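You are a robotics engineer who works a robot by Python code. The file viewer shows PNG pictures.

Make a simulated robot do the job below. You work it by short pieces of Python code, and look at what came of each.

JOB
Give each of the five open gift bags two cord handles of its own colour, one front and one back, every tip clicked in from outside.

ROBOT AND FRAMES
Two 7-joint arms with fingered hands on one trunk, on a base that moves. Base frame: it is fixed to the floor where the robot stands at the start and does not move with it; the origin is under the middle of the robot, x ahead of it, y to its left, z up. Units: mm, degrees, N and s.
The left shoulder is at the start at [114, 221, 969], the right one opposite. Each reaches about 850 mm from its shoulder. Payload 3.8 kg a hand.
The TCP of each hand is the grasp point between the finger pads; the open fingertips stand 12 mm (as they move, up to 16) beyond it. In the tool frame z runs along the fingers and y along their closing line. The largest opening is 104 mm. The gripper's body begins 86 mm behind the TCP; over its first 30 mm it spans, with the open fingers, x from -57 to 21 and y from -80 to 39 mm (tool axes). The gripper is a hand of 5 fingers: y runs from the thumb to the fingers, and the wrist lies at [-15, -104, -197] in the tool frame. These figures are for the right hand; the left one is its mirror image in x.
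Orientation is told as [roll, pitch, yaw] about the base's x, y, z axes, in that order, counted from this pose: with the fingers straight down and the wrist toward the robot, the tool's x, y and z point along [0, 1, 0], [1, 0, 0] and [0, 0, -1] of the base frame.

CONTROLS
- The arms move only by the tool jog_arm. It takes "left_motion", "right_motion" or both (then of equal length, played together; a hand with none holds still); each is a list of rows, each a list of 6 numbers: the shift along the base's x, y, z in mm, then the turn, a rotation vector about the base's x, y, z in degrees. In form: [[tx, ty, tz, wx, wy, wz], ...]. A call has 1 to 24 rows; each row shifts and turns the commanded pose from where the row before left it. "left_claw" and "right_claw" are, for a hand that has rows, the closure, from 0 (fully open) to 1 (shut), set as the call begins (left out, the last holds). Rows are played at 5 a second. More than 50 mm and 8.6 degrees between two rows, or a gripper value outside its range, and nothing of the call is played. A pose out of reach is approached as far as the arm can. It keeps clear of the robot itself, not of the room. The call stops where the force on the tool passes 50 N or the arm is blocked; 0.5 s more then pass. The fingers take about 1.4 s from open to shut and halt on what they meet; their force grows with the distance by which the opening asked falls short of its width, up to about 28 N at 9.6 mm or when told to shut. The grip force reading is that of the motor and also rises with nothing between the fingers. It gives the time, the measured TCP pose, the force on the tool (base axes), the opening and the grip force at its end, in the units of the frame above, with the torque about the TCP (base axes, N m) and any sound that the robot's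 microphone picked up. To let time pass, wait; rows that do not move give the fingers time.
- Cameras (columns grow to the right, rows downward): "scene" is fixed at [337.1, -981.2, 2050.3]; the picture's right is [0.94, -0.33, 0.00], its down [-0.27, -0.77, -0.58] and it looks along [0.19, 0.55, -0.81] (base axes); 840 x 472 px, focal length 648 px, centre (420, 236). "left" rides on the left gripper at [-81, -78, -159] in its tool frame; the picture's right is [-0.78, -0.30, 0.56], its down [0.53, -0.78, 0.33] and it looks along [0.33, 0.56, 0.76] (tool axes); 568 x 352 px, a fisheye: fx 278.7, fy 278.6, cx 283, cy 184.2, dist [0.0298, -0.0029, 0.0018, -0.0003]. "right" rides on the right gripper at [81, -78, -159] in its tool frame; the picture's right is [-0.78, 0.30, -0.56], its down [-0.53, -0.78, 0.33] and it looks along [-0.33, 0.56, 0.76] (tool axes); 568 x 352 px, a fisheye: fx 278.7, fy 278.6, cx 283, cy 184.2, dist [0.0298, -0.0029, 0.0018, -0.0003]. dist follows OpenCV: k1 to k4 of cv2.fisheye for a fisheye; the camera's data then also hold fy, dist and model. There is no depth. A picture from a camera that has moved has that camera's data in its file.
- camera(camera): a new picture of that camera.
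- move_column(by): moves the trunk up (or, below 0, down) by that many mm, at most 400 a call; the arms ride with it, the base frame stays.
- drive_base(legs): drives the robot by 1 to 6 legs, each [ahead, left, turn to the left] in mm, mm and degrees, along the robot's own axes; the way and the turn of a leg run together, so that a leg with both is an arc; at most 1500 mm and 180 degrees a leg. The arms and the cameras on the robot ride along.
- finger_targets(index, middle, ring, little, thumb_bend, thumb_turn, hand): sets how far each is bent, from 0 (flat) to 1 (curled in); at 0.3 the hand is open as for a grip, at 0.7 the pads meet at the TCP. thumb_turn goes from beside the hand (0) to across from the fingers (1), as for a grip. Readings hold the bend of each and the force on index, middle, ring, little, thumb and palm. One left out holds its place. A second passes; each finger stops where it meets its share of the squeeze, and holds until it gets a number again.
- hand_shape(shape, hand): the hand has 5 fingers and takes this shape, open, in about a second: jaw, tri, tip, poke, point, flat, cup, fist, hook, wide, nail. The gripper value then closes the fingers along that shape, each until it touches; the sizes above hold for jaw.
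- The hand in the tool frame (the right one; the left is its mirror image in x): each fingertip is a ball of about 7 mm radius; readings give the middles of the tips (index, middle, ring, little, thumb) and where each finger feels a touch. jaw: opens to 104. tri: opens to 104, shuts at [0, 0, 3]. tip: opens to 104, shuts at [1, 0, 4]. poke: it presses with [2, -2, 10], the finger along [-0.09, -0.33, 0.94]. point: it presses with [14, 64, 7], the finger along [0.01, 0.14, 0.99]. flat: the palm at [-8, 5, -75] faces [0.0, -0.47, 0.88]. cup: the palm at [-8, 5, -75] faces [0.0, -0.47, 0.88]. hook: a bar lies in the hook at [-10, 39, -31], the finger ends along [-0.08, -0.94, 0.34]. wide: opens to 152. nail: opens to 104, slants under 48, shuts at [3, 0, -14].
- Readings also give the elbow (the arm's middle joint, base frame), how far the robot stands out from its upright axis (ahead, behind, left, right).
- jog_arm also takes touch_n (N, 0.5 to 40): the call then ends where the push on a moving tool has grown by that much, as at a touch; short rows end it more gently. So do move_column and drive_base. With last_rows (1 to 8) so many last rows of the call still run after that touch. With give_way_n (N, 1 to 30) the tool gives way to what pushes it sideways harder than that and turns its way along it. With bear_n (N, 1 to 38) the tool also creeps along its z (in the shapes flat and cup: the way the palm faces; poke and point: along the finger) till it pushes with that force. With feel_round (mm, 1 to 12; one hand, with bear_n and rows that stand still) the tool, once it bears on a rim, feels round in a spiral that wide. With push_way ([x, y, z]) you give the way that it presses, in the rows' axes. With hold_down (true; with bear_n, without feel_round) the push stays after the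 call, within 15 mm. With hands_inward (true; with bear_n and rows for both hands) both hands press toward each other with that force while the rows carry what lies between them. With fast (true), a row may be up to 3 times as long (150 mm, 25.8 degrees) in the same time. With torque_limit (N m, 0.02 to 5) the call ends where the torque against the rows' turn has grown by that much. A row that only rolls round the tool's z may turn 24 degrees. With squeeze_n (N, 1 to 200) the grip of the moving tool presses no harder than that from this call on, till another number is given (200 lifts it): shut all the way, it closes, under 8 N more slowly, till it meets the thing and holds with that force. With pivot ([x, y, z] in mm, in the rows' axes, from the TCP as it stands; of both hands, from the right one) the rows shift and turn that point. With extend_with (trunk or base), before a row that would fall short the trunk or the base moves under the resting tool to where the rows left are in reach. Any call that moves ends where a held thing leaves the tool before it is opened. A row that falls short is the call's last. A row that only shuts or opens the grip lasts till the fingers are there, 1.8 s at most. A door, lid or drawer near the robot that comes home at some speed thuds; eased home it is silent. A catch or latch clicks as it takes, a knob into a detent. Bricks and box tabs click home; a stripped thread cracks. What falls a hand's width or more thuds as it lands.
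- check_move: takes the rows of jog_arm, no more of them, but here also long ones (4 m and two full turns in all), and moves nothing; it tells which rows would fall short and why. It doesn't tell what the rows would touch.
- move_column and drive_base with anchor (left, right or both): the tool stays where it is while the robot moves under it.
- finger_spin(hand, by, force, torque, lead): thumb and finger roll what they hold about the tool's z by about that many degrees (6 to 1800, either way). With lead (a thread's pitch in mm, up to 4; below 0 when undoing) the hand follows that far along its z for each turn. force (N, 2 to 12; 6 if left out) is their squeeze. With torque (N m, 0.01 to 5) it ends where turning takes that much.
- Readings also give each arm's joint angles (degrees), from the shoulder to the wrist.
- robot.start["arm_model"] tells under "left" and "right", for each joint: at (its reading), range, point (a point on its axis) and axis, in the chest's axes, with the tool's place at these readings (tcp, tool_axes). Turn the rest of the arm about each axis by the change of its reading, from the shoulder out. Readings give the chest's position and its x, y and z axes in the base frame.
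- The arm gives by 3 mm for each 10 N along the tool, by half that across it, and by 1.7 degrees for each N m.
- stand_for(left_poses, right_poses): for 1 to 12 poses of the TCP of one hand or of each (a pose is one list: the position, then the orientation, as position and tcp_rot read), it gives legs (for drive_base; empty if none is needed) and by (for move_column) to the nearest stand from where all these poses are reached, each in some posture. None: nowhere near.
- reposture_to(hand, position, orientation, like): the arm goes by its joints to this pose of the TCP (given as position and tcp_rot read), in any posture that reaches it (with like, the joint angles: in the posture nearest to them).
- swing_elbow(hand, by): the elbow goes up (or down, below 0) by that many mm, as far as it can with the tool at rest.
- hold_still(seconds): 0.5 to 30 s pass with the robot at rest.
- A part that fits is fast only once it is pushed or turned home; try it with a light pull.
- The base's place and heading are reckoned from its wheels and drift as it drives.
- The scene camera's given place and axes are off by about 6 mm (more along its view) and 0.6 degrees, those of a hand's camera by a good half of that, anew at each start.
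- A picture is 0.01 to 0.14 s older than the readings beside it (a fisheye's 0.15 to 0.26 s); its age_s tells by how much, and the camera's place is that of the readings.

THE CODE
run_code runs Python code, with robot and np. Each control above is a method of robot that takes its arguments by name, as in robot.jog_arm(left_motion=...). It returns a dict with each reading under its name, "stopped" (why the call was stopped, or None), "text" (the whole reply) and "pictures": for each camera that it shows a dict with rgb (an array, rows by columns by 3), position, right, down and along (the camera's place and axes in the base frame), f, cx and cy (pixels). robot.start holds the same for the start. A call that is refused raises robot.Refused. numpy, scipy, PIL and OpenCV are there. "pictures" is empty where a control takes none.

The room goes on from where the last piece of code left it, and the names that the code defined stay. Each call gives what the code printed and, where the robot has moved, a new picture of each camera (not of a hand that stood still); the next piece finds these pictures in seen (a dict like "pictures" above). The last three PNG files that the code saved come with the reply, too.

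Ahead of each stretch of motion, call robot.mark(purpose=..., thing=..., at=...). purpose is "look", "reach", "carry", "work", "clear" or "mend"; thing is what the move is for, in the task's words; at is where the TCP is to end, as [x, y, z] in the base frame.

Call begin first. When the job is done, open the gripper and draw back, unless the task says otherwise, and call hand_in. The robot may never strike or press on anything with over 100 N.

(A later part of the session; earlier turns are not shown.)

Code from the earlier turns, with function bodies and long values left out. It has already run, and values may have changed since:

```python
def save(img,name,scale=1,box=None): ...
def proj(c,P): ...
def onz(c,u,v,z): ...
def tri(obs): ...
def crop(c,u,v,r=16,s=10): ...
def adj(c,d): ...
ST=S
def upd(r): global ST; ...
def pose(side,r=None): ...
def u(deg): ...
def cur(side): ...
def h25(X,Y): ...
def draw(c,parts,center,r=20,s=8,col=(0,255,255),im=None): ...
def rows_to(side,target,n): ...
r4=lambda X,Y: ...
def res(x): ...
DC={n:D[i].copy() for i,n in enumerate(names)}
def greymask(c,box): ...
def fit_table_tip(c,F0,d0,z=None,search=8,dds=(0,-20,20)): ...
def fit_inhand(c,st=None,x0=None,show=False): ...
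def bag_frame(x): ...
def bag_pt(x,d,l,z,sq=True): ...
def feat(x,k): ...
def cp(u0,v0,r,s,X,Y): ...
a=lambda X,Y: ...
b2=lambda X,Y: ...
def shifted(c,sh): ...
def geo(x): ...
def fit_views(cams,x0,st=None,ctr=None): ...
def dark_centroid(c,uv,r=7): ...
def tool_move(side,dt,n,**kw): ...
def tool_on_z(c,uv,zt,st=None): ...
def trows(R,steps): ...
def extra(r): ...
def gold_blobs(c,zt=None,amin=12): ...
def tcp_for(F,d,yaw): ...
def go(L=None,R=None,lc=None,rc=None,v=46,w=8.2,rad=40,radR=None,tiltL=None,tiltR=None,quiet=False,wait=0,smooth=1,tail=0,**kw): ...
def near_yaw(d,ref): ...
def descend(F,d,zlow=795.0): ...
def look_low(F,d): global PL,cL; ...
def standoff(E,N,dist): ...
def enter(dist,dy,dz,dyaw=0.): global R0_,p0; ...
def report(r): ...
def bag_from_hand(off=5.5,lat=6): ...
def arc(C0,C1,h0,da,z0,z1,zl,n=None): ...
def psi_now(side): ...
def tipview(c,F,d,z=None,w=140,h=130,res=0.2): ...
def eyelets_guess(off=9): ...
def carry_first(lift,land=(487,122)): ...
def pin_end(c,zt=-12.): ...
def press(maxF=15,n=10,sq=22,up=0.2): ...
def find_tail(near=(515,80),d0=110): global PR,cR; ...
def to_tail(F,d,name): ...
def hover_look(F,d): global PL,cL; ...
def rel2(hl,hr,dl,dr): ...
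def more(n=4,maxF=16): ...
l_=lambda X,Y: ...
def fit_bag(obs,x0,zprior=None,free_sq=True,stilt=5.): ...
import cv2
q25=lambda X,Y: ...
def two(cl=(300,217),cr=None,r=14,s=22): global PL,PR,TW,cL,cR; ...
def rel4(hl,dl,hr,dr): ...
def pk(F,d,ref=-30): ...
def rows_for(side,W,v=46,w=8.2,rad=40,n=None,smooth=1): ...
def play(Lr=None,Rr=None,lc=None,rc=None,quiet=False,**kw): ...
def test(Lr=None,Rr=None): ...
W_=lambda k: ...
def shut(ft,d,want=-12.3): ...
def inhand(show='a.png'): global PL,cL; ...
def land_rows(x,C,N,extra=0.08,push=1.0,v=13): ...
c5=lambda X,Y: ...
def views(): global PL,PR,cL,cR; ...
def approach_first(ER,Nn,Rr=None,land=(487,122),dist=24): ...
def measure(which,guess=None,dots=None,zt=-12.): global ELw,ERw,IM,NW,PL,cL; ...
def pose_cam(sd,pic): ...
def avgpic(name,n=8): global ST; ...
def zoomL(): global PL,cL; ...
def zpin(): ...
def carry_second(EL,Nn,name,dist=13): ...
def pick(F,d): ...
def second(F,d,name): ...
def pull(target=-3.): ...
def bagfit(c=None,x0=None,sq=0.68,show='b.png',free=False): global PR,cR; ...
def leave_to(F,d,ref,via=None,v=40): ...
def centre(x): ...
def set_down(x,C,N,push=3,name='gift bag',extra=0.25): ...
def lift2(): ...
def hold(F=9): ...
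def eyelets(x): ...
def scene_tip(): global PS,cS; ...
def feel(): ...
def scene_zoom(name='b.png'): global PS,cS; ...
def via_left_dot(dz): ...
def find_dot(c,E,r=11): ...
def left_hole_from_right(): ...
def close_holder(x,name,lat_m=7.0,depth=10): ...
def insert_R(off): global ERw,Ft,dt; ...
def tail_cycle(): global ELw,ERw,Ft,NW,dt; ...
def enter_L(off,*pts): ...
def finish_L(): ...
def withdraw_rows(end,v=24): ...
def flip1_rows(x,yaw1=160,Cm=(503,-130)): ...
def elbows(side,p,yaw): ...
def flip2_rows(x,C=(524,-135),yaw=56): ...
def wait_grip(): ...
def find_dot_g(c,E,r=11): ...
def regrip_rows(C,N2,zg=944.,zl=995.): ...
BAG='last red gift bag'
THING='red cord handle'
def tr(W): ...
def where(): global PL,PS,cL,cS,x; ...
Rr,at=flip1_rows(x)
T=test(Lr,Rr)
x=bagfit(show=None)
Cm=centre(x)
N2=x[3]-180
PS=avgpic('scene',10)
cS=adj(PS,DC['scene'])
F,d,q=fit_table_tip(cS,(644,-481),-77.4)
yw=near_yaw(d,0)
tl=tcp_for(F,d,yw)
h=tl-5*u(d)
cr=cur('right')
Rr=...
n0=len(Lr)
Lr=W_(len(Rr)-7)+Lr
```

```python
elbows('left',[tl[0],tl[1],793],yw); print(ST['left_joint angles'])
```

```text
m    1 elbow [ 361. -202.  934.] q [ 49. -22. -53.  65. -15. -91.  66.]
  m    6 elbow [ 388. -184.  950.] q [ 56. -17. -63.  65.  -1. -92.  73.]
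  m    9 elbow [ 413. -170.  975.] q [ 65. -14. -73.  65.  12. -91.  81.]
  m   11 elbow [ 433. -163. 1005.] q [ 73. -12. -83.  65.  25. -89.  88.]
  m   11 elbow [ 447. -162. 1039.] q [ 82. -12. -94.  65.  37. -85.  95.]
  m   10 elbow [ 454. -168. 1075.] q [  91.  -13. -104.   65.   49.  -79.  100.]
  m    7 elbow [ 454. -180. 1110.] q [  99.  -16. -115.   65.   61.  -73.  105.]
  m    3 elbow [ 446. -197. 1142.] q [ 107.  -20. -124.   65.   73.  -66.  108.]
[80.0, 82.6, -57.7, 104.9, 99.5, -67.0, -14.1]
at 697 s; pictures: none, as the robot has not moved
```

```python
Lr=rows_for('left',[[660,-150,1000,-10],[h[0]+2,h[1]+14,905,yw]],rad=[80],v=46); Lr=W_(len(Rr)-7)+Lr
T=test(Lr,Rr); print(T)
if 'every row' in T[1]:
    robot.mark(purpose='reach',thing=THING,at=[float(tl[0]),float(tl[1]),792.5]); r=play(Lr,Rr,rc=0.68)
```

```text
(28, 'every row is in reach')
t 706.4 stopped: None | sound: []
  left [643.7, -451.0, 905.8] [0.1, -0.2, 11.4] F [0.5, 0.3, 0.1] gap 22.9 grip 0.0 ff [0.0, 0.0, 0.1, 0.1, 0.0, 0.0] q [93, -7, -87, 76, 46, -94, 92] elb [467, -137, 1095]
  right [601.8, -701.2, 1019.3] [0.2, 0.2, 30.1] F [0.1, 0.7, 0.2] gap 32.5 grip 0.1 ff [0.0, 0.0, 0.0, 0.0, 0.0, 0.0] q [108, 91, -83, 103, 105, -70, -18] elb [204, -808, 1131]
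at 706 s; pictures: scene, right, left
```

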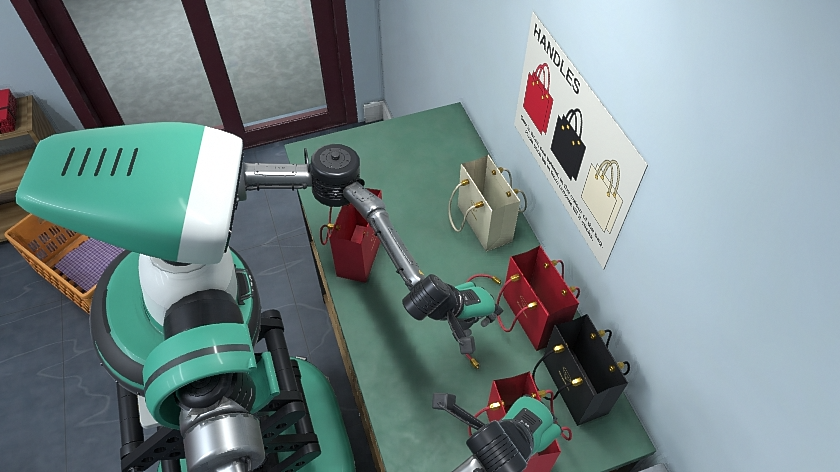

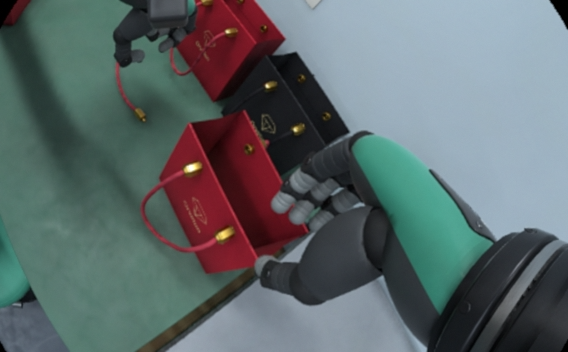

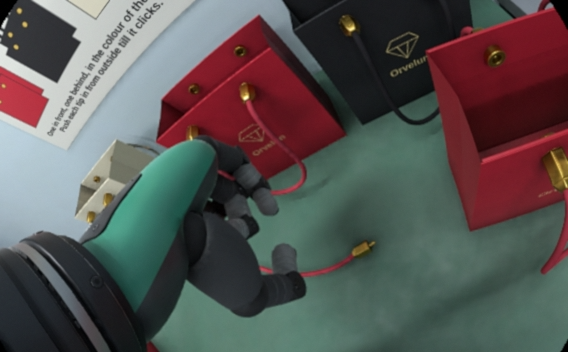

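```python
F,d=hover_look(F,d); yw=near_yaw(d,0); tl=tcp_for(F,d,yw); h=tl-3*u(d)
r=play(Lr=rows_for('left',[[h[0],h[1],826,yw]],v=32))
if ST['left_elbow'][2]>1035:
    F,d=hover_look(F,d); ok=pick(F,d); print(ok)
```

```text
hover [ 642.1 -481.5  806. ] -77.6 0.98
t 707.4 stopped: None | sound: []
  left [640.7, -465.0, 826.1] [0.0, 0.2, 12.4] F [0.4, -0.2, 0.0] gap 22.9 grip 0.0 ff [0.1, 0.0, 0.1, 0.0, 0.0, 0.1] q [85, -10, -92, 70, 40, -88, 95] elb [452, -154, 1056]
hover [ 638.2 -485.5  806. ] -77.6 0.97
t 709.7 stopped: None | sound: []
  left [637.5, -473.8, 793.3] [-0.1, 0.2, 12.4] F [0.0, 1.1, 3.1] gap 23.2 grip 0.0 ff [2.1, 0.0, 0.1, 0.1, 1.2, 0.0] q [81, -13, -92, 65, 36, -86, 95] elb [444, -166, 1032]
[0.34, 0.32, 1.13]
tip [ 642.3 -480.6  805.3] -77.2 q 0.98 face in tool [ -7.5   2.7 -13.4] dyaw 0.4
off
False
at 710 s; pictures: scene, left, a.png
```

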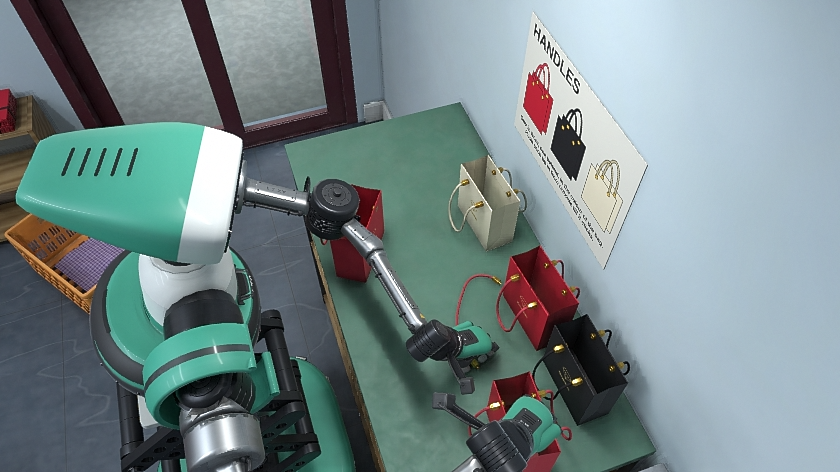

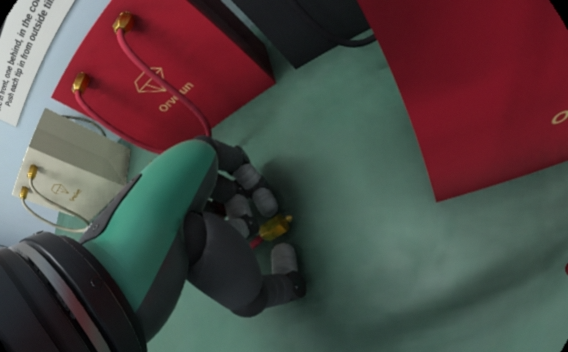

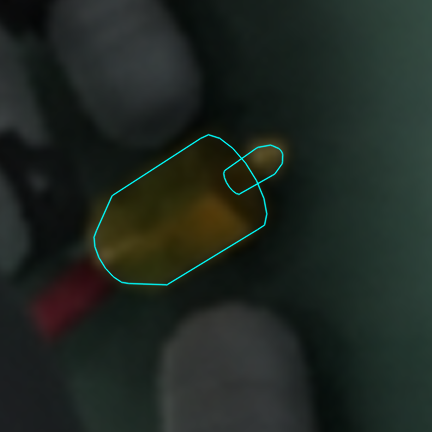

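```python
F,d,ft=look_low(F,d); ok=shut(ft,d,want=-12.8); print(ok)
PL=avgpic('left',3); cL=adj(PL,DC['left']); print(pin_end(cL,-12.5)[0].round(1)); save(crop(PL,282,228,36,6),'a.png')
Wl=[[642,-462,845,12],[655,-400,950,8],[672,-310,1095,0],[655,-150,1120,-12],[640,30,1120,-25],[497,130,1115,-35],[487,122,1050,-35]]
Lr=rows_for('left',Wl,v=38,rad=[25,50,60,80,70,25],smooth=2)
t2=Cm-34.75*u(N2)+4*u(N2+90); y2=N2+12
Rr=W_(17)+rows_for('right',[[585,-560,1020,20],[545,-380,1015,8],[t2[0],t2[1],1000,y2],[t2[0],t2[1],944,y2]],rad=[80,80,22],v=44)
print(len(Lr),len(Rr),test(Lr,Rr))
```

```text
tip [ 642.4 -480.7  805.3] -76.8 q 0.98 face in tool [ -7.6   2.7 -13.4] dyaw 0.8
shut: gap 8.4 ff 2.4 2.0 [[-4.3, 6.0, -12.8], None, None, None, [-3.1, -9.0, -14.2]]
False
[-19.8  -1.9 -12.5]
27 34 (34, 'every row is in reach')
at 712 s; pictures: scene, left, a.png
```

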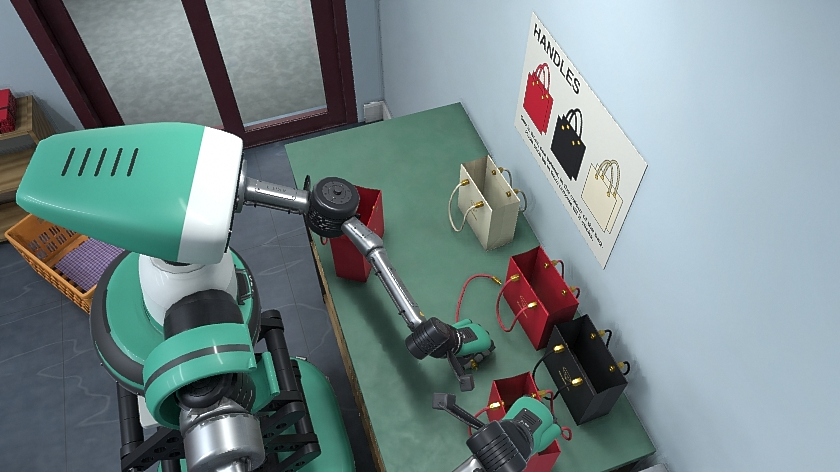

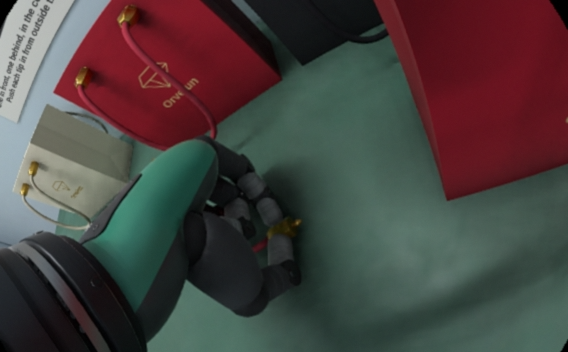

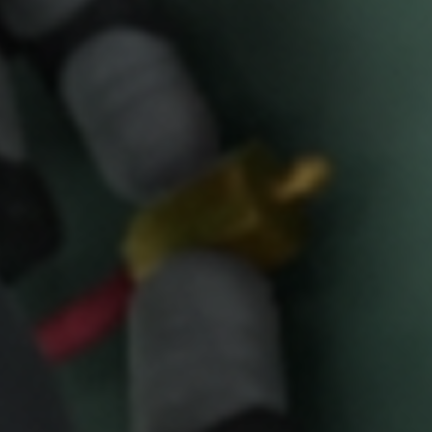

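```python
robot.mark(purpose='carry',thing=THING,at=[487.,122.,1050.])
if lift2():
    Lr=rows_for('left',Wl,v=38,rad=[25,50,60,80,70,25],smooth=2)
    r=play(Lr,Rr); x=bagfit(sq=1,free=True)
```

```text
lift 6.6 3.0 2.9 None
t 721.0 stopped: None | sound: []
  left [487.5, 121.1, 1050.3] [-0.2, -0.4, -35.0] F [0.4, -0.3, 1.0] gap 6.7 grip 4.6 ff [2.9, 0.0, 0.0, 0.0, 3.0, 0.0] q [90, 113, -62, 118, 120, -72, -28] elb [93, 208, 1154]
  right [471.6, -105.3, 943.9] [-0.2, -0.4, -22.2] F [-0.4, -0.3, -1.1] gap 32.5 grip 0.1 ff [0.0, 0.0, 0.0, 0.0, 0.0, 0.0] q [115, -18, -96, 92, 76, -103, 129] elb [438, -394, 1196]
bag: off 11.9 tilt 0.4 roll 1.1 lat 4.8 depth 11.2 n 1.2 score 1.53 mid-rim [ 468.6 -108.1  954.4] N -34.0
at 721 s; pictures: scene, right, left, b.png
```

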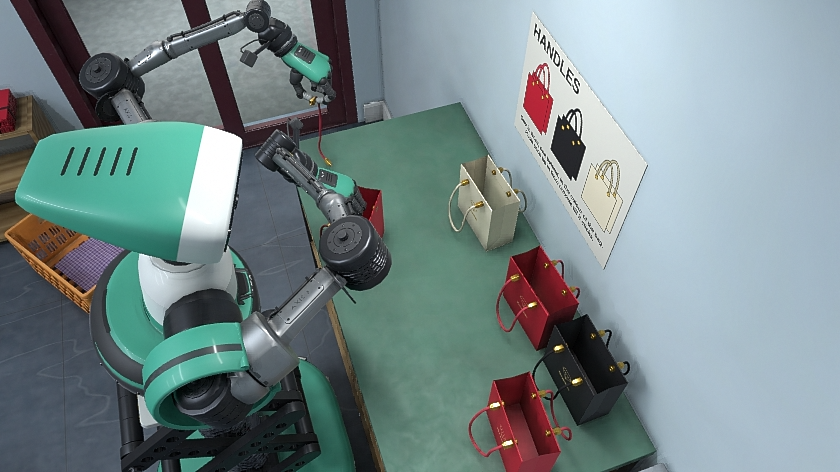

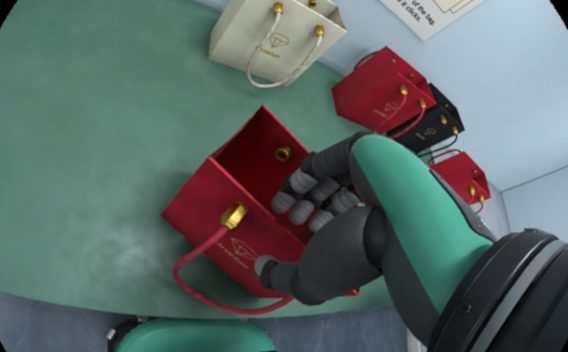

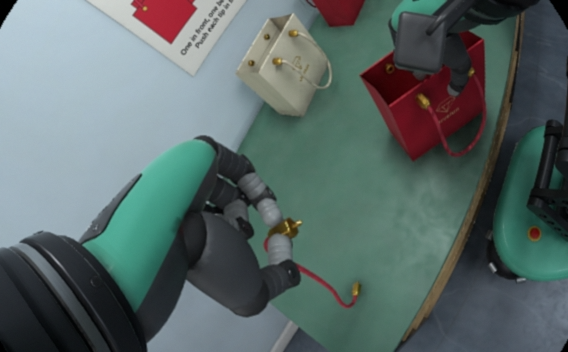

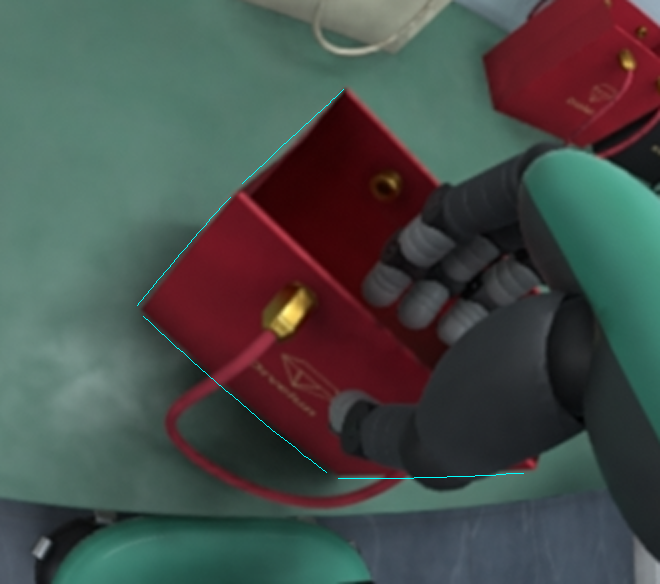

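```python
PL=avgpic('left',3); cL=adj(PL,DC['left']); Pt=onz(cL,357,288,806); print(Pt)
print(fit_table_tip(cL,Pt+8*u(-80),-80,dds=(0,-30,30)))
close_holder(x,BAG,depth=11); print(wait_grip(),ST['right_finger forces'])
x=bagfit(show=None); Rr,at=flip2_rows(x,yaw=54); T=test(None,Rr); print(T)
if 'every row' in T[1]:
    robot.mark(purpose='carry',thing=BAG,at=at); r=play(None,Rr); x=bagfit()
```

```text
[499.15019446 165.85489088 806.        ]
(array([502.39866807, 160.68504672, 806.        ]), -68.19435006983632, 0.9427993387229567)
holder [0.6 1.9 0.2] [473.3, -102.8, 943.6]
True [15.3, 5.3, 1.3, 0.1, 22.1, 0.1]
bag: off 9.8 tilt 1.8 roll 0.9 lat 7.0 depth 13.5 n 3.5 score 1.72 mid-rim [ 466.9 -106.5  957.7] N -31.8
(12, 'every row is in reach')
t 727.5 stopped: None | sound: []
  right [506.3, -142.5, 970.4] [0.1, -0.1, 53.8] F [0.4, 0.3, -0.6] gap 0.1 grip 26.3 ff [15.8, 5.5, 1.8, 0.0, 23.1, 0.0] q [108, 16, -90, 113, 71, -62, 50] elb [466, -563, 1172]
bag: off 11.3 tilt 7.6 roll 1.0 lat 6.3 depth 9.1 n 4.3 score 1.78 mid-rim [ 507.4 -148.7  979. ] N 42.4
at 727 s; pictures: scene, right, b.png
```

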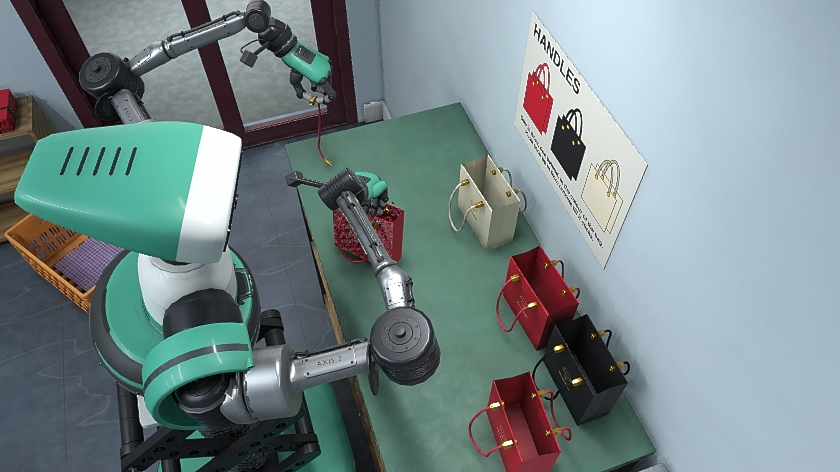

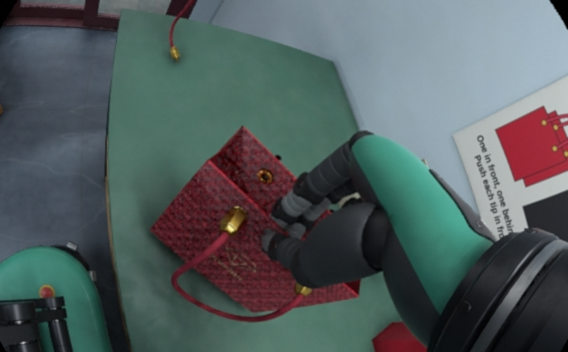

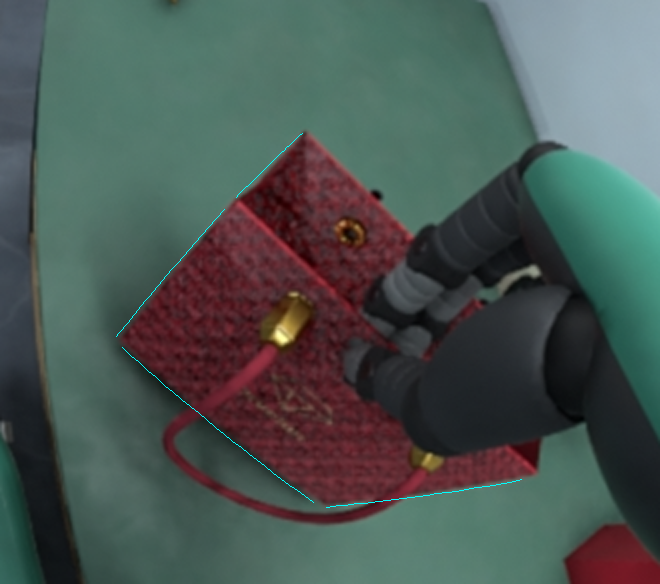

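```python
set_down(x,(524,-135),41.5,name=BAG,extra=0.4); hold(); x=bagfit(); G_=eyelets(x); print(np.round(G_[0],1),np.round(G_[1],1),ST['right_ft_torque'],ST['right_fingertips'])
```

```text
grip in bag [ 4.3  6.3 -9.1] wrb path [ 519.9 -134.8  962.7   52.8] [ 497.  -150.5  940.9   52.8]
down [498.2, -150.4, 943.9] [0.9, -0.7, 5.2]
hold [498.4, -150.2, 943.7] [0.5, -0.9, 7.0]
bag: off 10.8 tilt 0.8 roll 0.7 lat 6.9 depth 11.3 n 3.5 score 1.73 mid-rim [ 500.1 -156.5  954.3] N 42.3
[ 572.9 -133.1  935.2] [525.7 -81.4 935.2] [0.0, -0.02, -0.05] [[5.2, 4.2, 4.0], [-12.0, 1.6, 2.1], [-27.4, -1.3, -0.8], [-42.9, 2.0, -12.3], [1.5, -8.4, 2.5]]
at 730 s; pictures: scene, right, b.png
```

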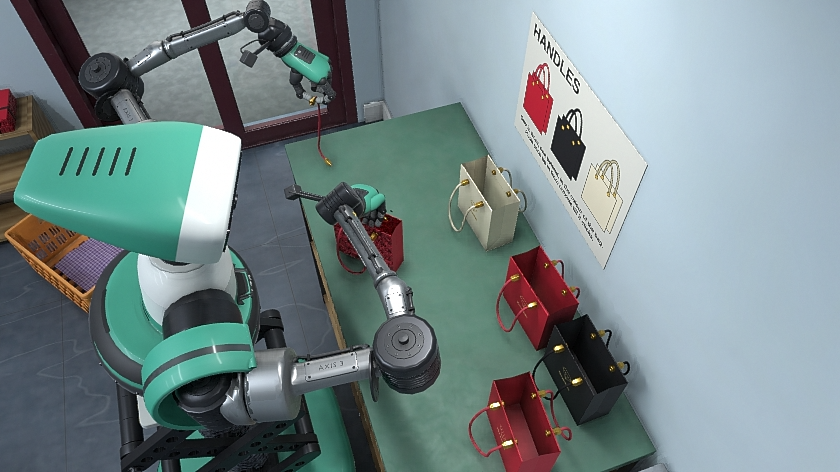

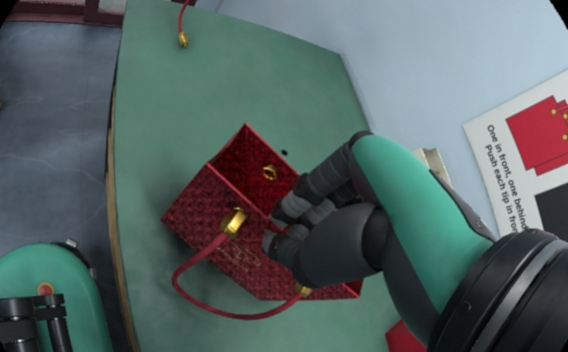

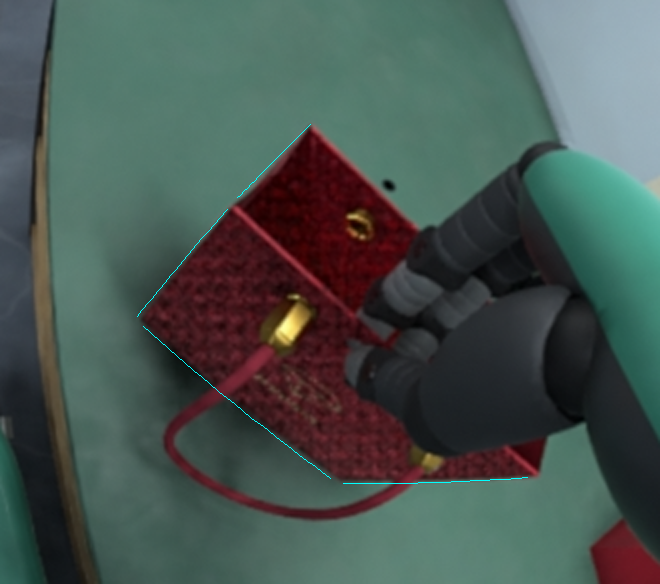

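```python
if approach_first(G_[0],41.5,dist=17,land=(535,140)):
    off=measure('R',G_,zt=zpin()); pe3=scene_tip()
    p,R=pose('left'); cS0=np.round(proj(cS,p+R@np.array([-20,-1,-11]))).astype(int); save(np.hstack([crop(PL,300,221,28,11),crop(PS,*cS0,14,22)]),'b.png')
```

```text
t 732.3 stopped: None | sound: []
  left [599.1, -110.4, 924.5] [0.3, 0.4, -48.3] F [-0.5, -0.5, 0.5] gap 6.6 grip 5.0 ff [2.9, 0.1, 0.1, 0.0, 3.1, 0.0] q [78, 71, -68, 119, 86, -59, -2] elb [298, 194, 1092]
[[-2.5, 2.2, -14.4], None, None, None, [-2.9, -8.8, -13.2]]
dots q 0.26 0.41 spacing 69.9 N 42.4 [ 576.  -133.9  935.2] [528.9 -82.3 935.2]
pin end [-19.6  -3.8 -13.5] hole [-33.9   2.2 -11.2] offset [-14.4   6.    2.3]
tip in tool [-12.7  -3.7 -14.   -2.8   1.8] 16.6 pin end [-19.3  -4.  -14.2] touch z -13.5
at 732 s; pictures: scene, left, a.png, b.png
```

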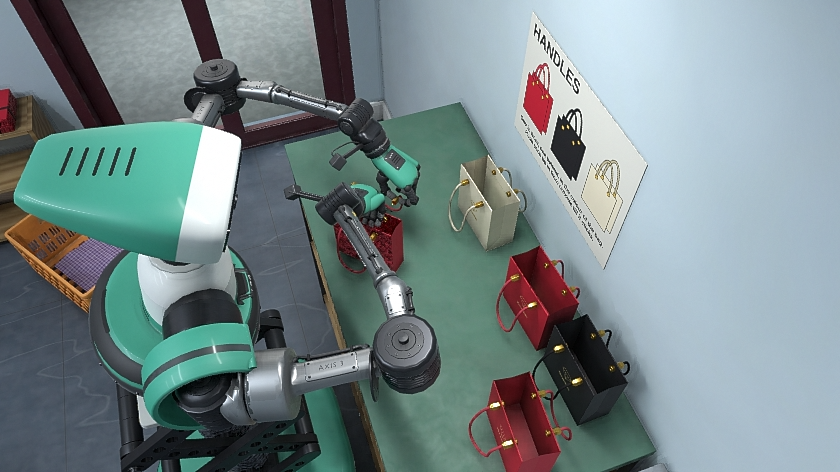

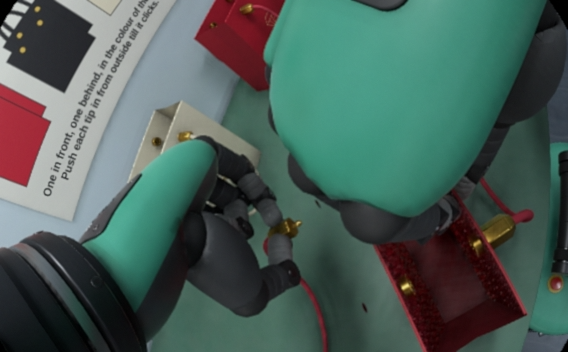

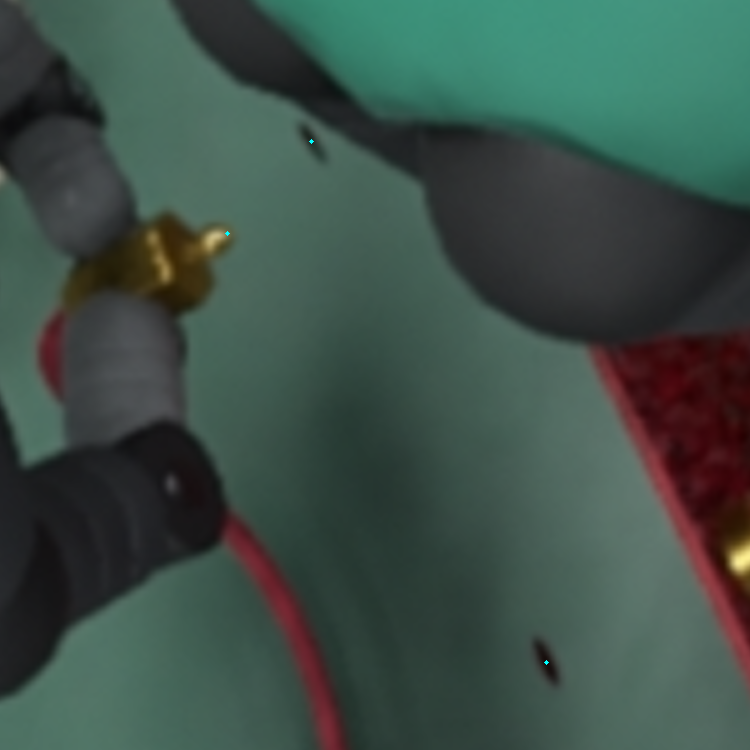

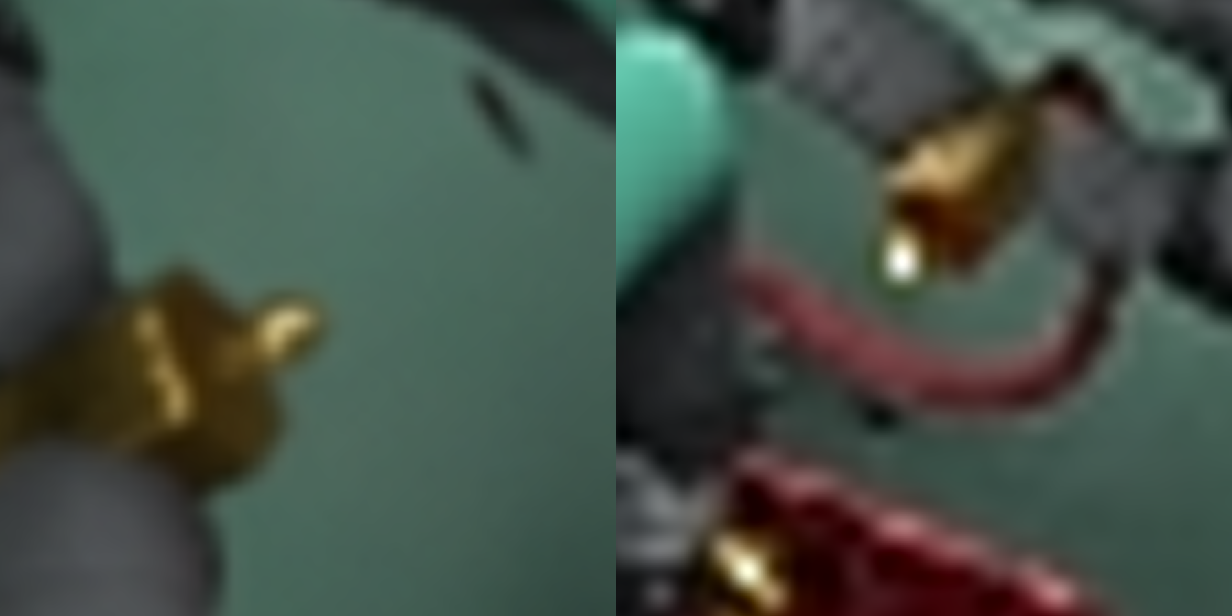

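```python
p,R=pose('left')
Pe,e1=tri([(cL,cp(300,221,28,11,292,326)),(cS,cp(*cS0,14,22,900-616,264))]); Ph,e4=tri([(cL,cp(300,221,28,11,501,115)),(cS,cp(*cS0,14,22,878-616,414))])
print(((Pe-p)@R).round(1),e1,((Ph-p)@R).round(1),Ph.round(1),e4); o2=(Ph-Pe)@R+[1.5,0,0]; o3=(ERw-p)@R-pe3
o=(off+o2+o3)/3; print(off.round(1),o2.round(1),o3.round(1),o.round(1))
robot.mark(purpose='work',thing=THING,at=[float(a) for a in p+R@(o+[-6,0,0])])
r=enter(-o[0],o[1],o[2])
PL=avgpic('left',4); cL=adj(PL,DC['left']); PS=avgpic('scene',20); cS=adj(PS,DC['scene']); p,R=pose('left'); cS0=np.round(proj(cS,p+R@np.array([-18,-3,-13]))).astype(int)
im=crop(PS,*cS0,14,22).copy(); cv2.circle(im,tuple(np.round((proj(cS,Ph)-cS0+14)*22).astype(int).tolist()),3,(0,255,255),-1)
save(np.hstack([crop(PL,300,221,28,11),im]),'a.png'); print('hole-pin',((Ph-p)@R-pe3).round(1))
```

```text
[-18.3  -3.8 -13.6] [[0.2, -0.0], [0.0, -0.1]] [-33.7   2.4 -10.4] [ 576.4 -133.9  934.4] [[-0.1, 0.0], [-0.1, 0.0]]
[-14.4   6.    2.3] [-13.9   6.3   3.2] [-14.7   6.2   2.9] [-14.3   6.1   2.8]
moved [-18.1   7.4   3.5] F [ 1.   1.4 -0.3] gap 6.6 ff 3.7 3.0 tips [-4.2, 9.0, -14.2] [-1.4, -11.6, -15.3] H [498.1, -148.7, 943.4] [0.3, -0.7, 9.3] heard None | stopped in row 9 (left
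hole-pin [ 2.4  0.3 -0.6]
at 735 s; pictures: scene, left, a.png
```

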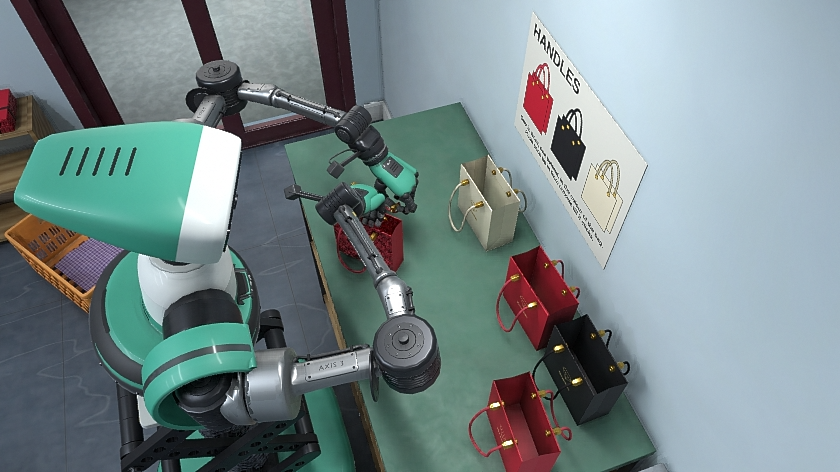

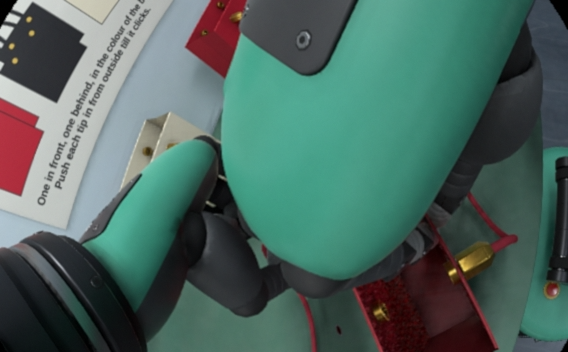

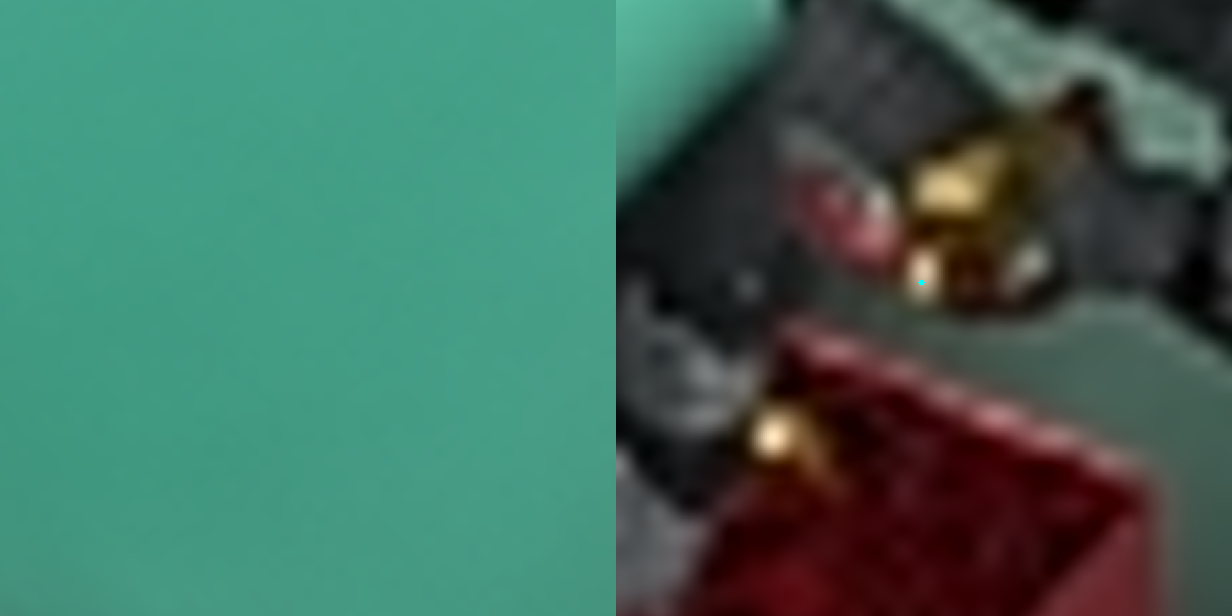

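```python
p,R=pose('left'); T=test(trows(R,[[-3,0,-0.3]]*4)); print(T)
if 'every row' in T[1]:
    r=press(16,11,up=0.15)
    if r.get('heard'):
        f=pull(-3.5); Ft,dt=find_tail(near=(540,80))
    else: where()
```

```text
(4, 'every row is in reach')
moved [-28.8   7.8   2.7] F [11.3  5.6  1. ] gap 2.4 ff 18.7 18.3 tips [-5.1, 7.3, -13.5] [1.2, -10.1, -16.7] H [494.9, -151.0, 942.6] [-9.3, -5.7, 8.8] heard None | 
bag: off 12.6 tilt -1.3 roll 0.6 lat 7.3 depth 8.8 n 6.2 score 1.57 mid-rim [ 494.  -160.2  951.4] N 40.5
left dot [327.  335.6] 0.49 [526.  -86.8 935.7] by right cam [521.9 -85.9 935.2] right hole [ 571.4 -139.9  935.7] pin end [ 567.  -148.9  930.6] hole-pin in tool [ 9.3 -3.8 -5. ]
(array([ 1.06262572, -3.83898728]), np.float32(0.9005527), np.float64(0.5470927350200899))
[[-4.7, 3.2, -15.1], None, None, None, [0.3, -6.5, -14.4]] [12.2, 3.3, -0.9] [-9.3, -5.7, 8.8]
at 738 s; pictures: scene, right, left, a.png, b.png
```

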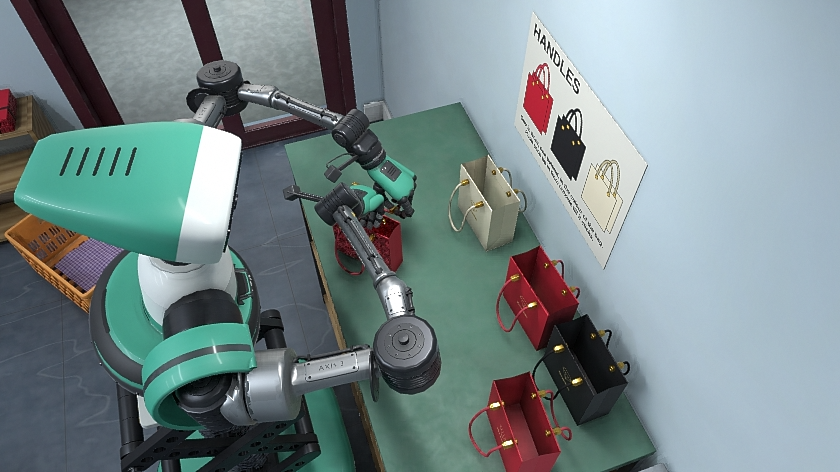

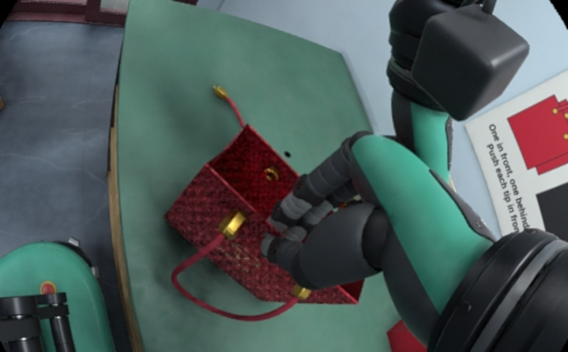

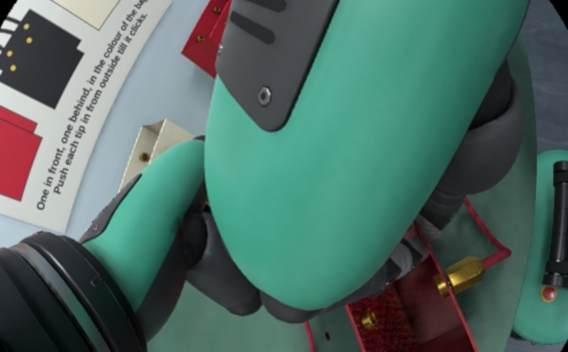

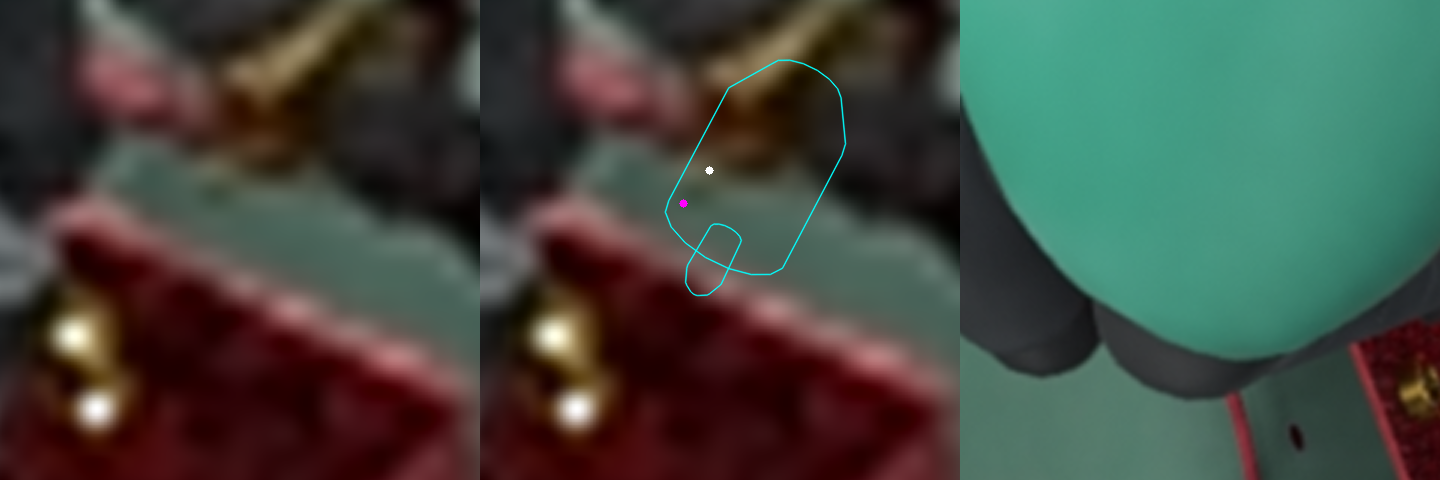

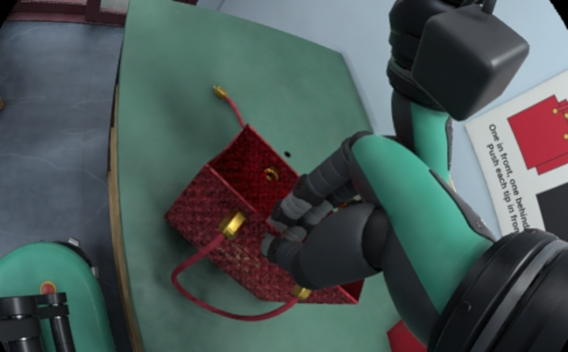

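```python
p,R=pose('left')
r=upd(robot.jog_arm(left_motion=trows(R,[[-0.3,-1.4,0]]*3+[[-0.8,0,0]]*2+[[0,0,0]]*2))); report(r); print(r['left_touch'])
if r.get('heard'):
    f=pull(-3.5); Ft,dt=find_tail(near=(520,60),d0=130)
else:
    PS=avgpic('scene',20); cS=adj(PS,DC['scene']); p,R=pose('left'); cS0=np.round(proj(cS,p+R@np.array([-12,-3,-13]))).astype(int); save(crop(PS,*cS0,14,22),'a.png')
```

```text
moved [-32.2   3.5   1.6] F [10.6  5.6 -0.4] gap 1.8 ff 22.1 18.6 tips [-3.5, 7.1, -14.3] [0.1, -9.7, -15.5] H [493.3, -150.6, 942.5] [-10.7, -4.3, 9.4] heard snap | 
[[-4.8, 4.3, -14.3], None, None, None, [0.0, -7.2, -14.0]]
moved [-23.8   4.8   3.2] F [-3.4 -0.5  1.1] gap 1.8 ff 20.9 22.8 tips [-3.5, 7.1, -14.3] [-1.9, -11.2, -15.0] H [497.7, -148.7, 943.3] [0.7, 2.9, 8.3] heard None | 
tail [541.8  76.2 806. ] 134.7 0.98
at 741 s; pictures: scene, right, left
```

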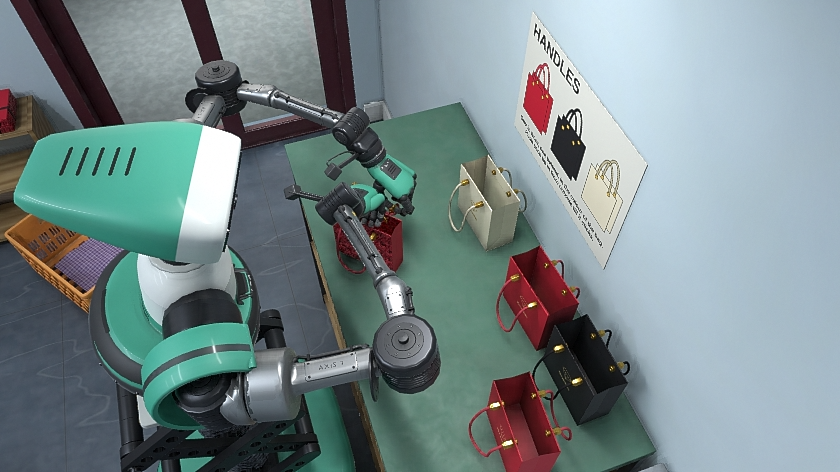

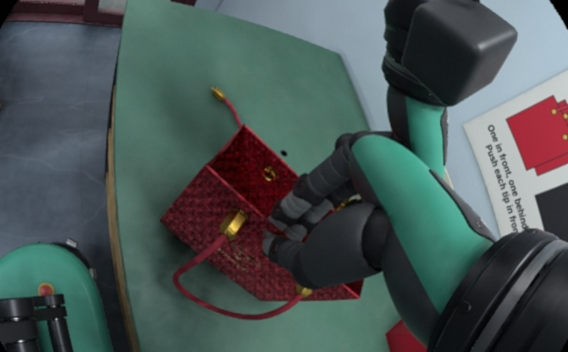

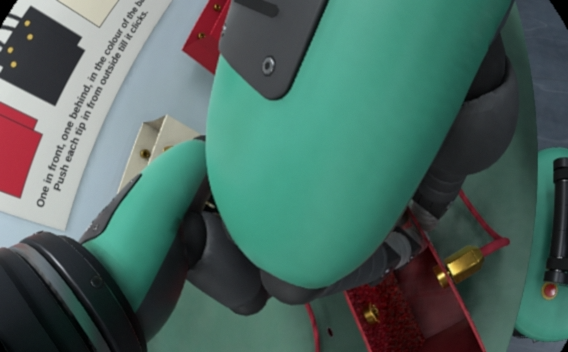

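```python
off=tail_cycle(); print(off)
```

```text
t 745.8 stopped: None | sound: []
  left [553.9, 64.2, 826.8] [-0.2, 0.1, -135.2] F [0.6, -0.1, 0.0] gap 22.9 grip 0.1 ff [0.1, 0.0, 0.0, 0.0, 0.0, 0.0] q [70, 65, -67, 82, 111, -103, -118] elb [315, 182, 1061]
hover [542.2  73.6 806. ] 134.7 0.98
bag: off 10.6 tilt 0.2 roll 0.7 lat 7.2 depth 8.4 n 4.8 score 1.68 mid-rim [ 499.2 -157.3  951.4] N 42.6
t 748.4 stopped: None | sound: []
  left [548.9, 64.3, 792.3] [-0.1, 0.1, -135.1] F [0.3, -0.2, 3.1] gap 23.8 grip 0.0 ff [2.8, 0.0, 0.0, 0.0, 0.0, 0.0] q [67, 64, -68, 80, 109, -100, -121] elb [315, 178, 1053]
[0.22, 0.03, 1.38]
tip [541.   72.1 804.7] 134.1 q 0.98 face in tool [-12.2  -0.6 -13.4] dyaw -0.8
shut: gap 10.2 ff 3.8 3.5 [[-3.7, 6.6, -12.4], None, None, None, [-2.9, -7.7, -13.1]]
t 753.9 stopped: None | sound: []
  left [551.6, -59.3, 924.2] [-0.3, -0.2, -47.5] F [0.1, -0.6, 0.4] gap 7.0 grip 5.1 ff [3.9, 0.0, 0.0, 0.0, 4.0, 0.0] q [67, 87, -58, 128, 94, -54, -9] elb [222, 217, 1117]
[[-1.2, 5.3, -10.0], None, None, None, [-1.1, -7.1, -9.7]]
dot q 0.31 [527.1 -81.8 935.2] guess [524.5 -82.1 935.2]
pin end [-20.2  -1.5  -9.6] hole [-33.8   0.  -13.2] offset [-13.6   1.5  -3.7]
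[-13.59841428   1.51022988  -3.66604762]
at 754 s; pictures: scene, left, b.png, a.png
```

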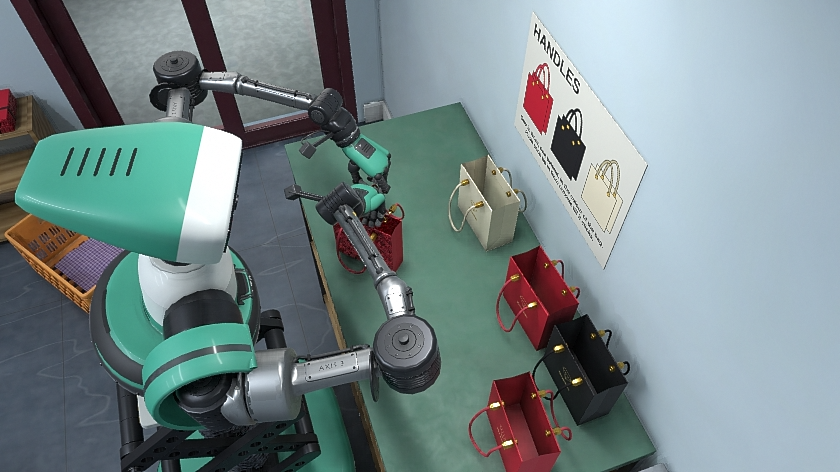

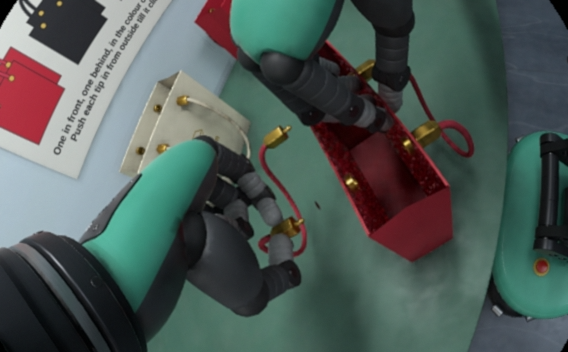

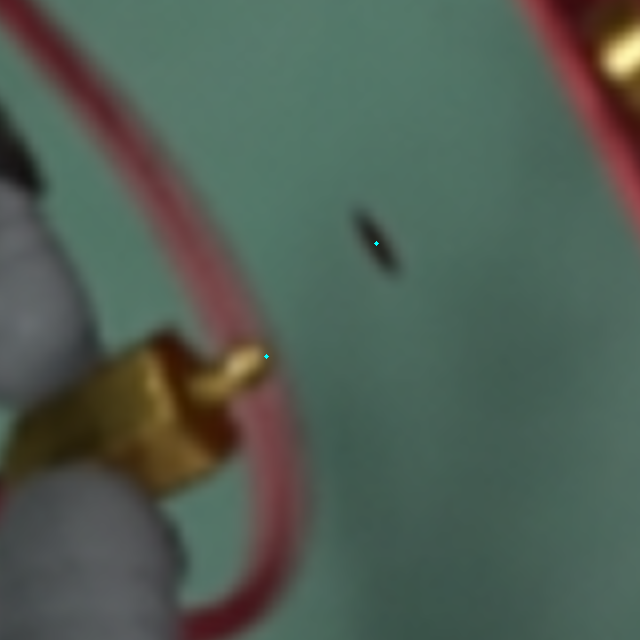

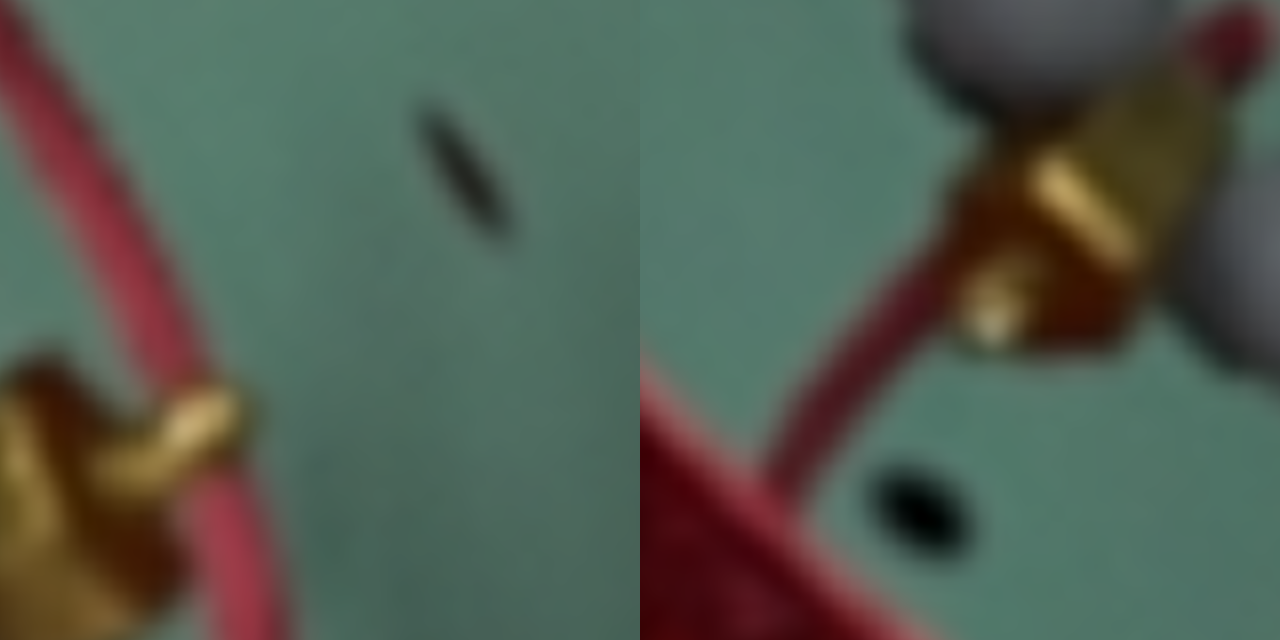

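```python
pts=((208,420),(464,174),(990,317),(920,513)); o2=rel4(*pts); print(o2)
r=enter_L(0.5*off+0.5*o2,*pts)
```

```text
two-view offset [-12.1   3.4   0.2] [[-0.3, -0.2], [-0.3, -0.0]] [[-0.3, -0.2], [-0.3, -0.0]]
[-12.0621377    3.38696198   0.21294231]
two-view offset [-12.1   3.4   0.2] [[-0.3, -0.2], [-0.3, -0.0]] [[-0.3, -0.2], [-0.3, -0.0]]
[-12.5   2.8  -1. ]
moved [-16.8   3.5  -3. ] F [ 1.2  0.7 -0.6] gap 7.0 ff 4.4 4.2 tips [-2.8, 10.3, -13.9] [-2.2, -11.9, -15.1] H [497.6, -148.8, 943.0] [-1.3, -1.0, 8.3] heard None | stopped in row 9 (left
at 757 s; pictures: scene, left, a.png
```

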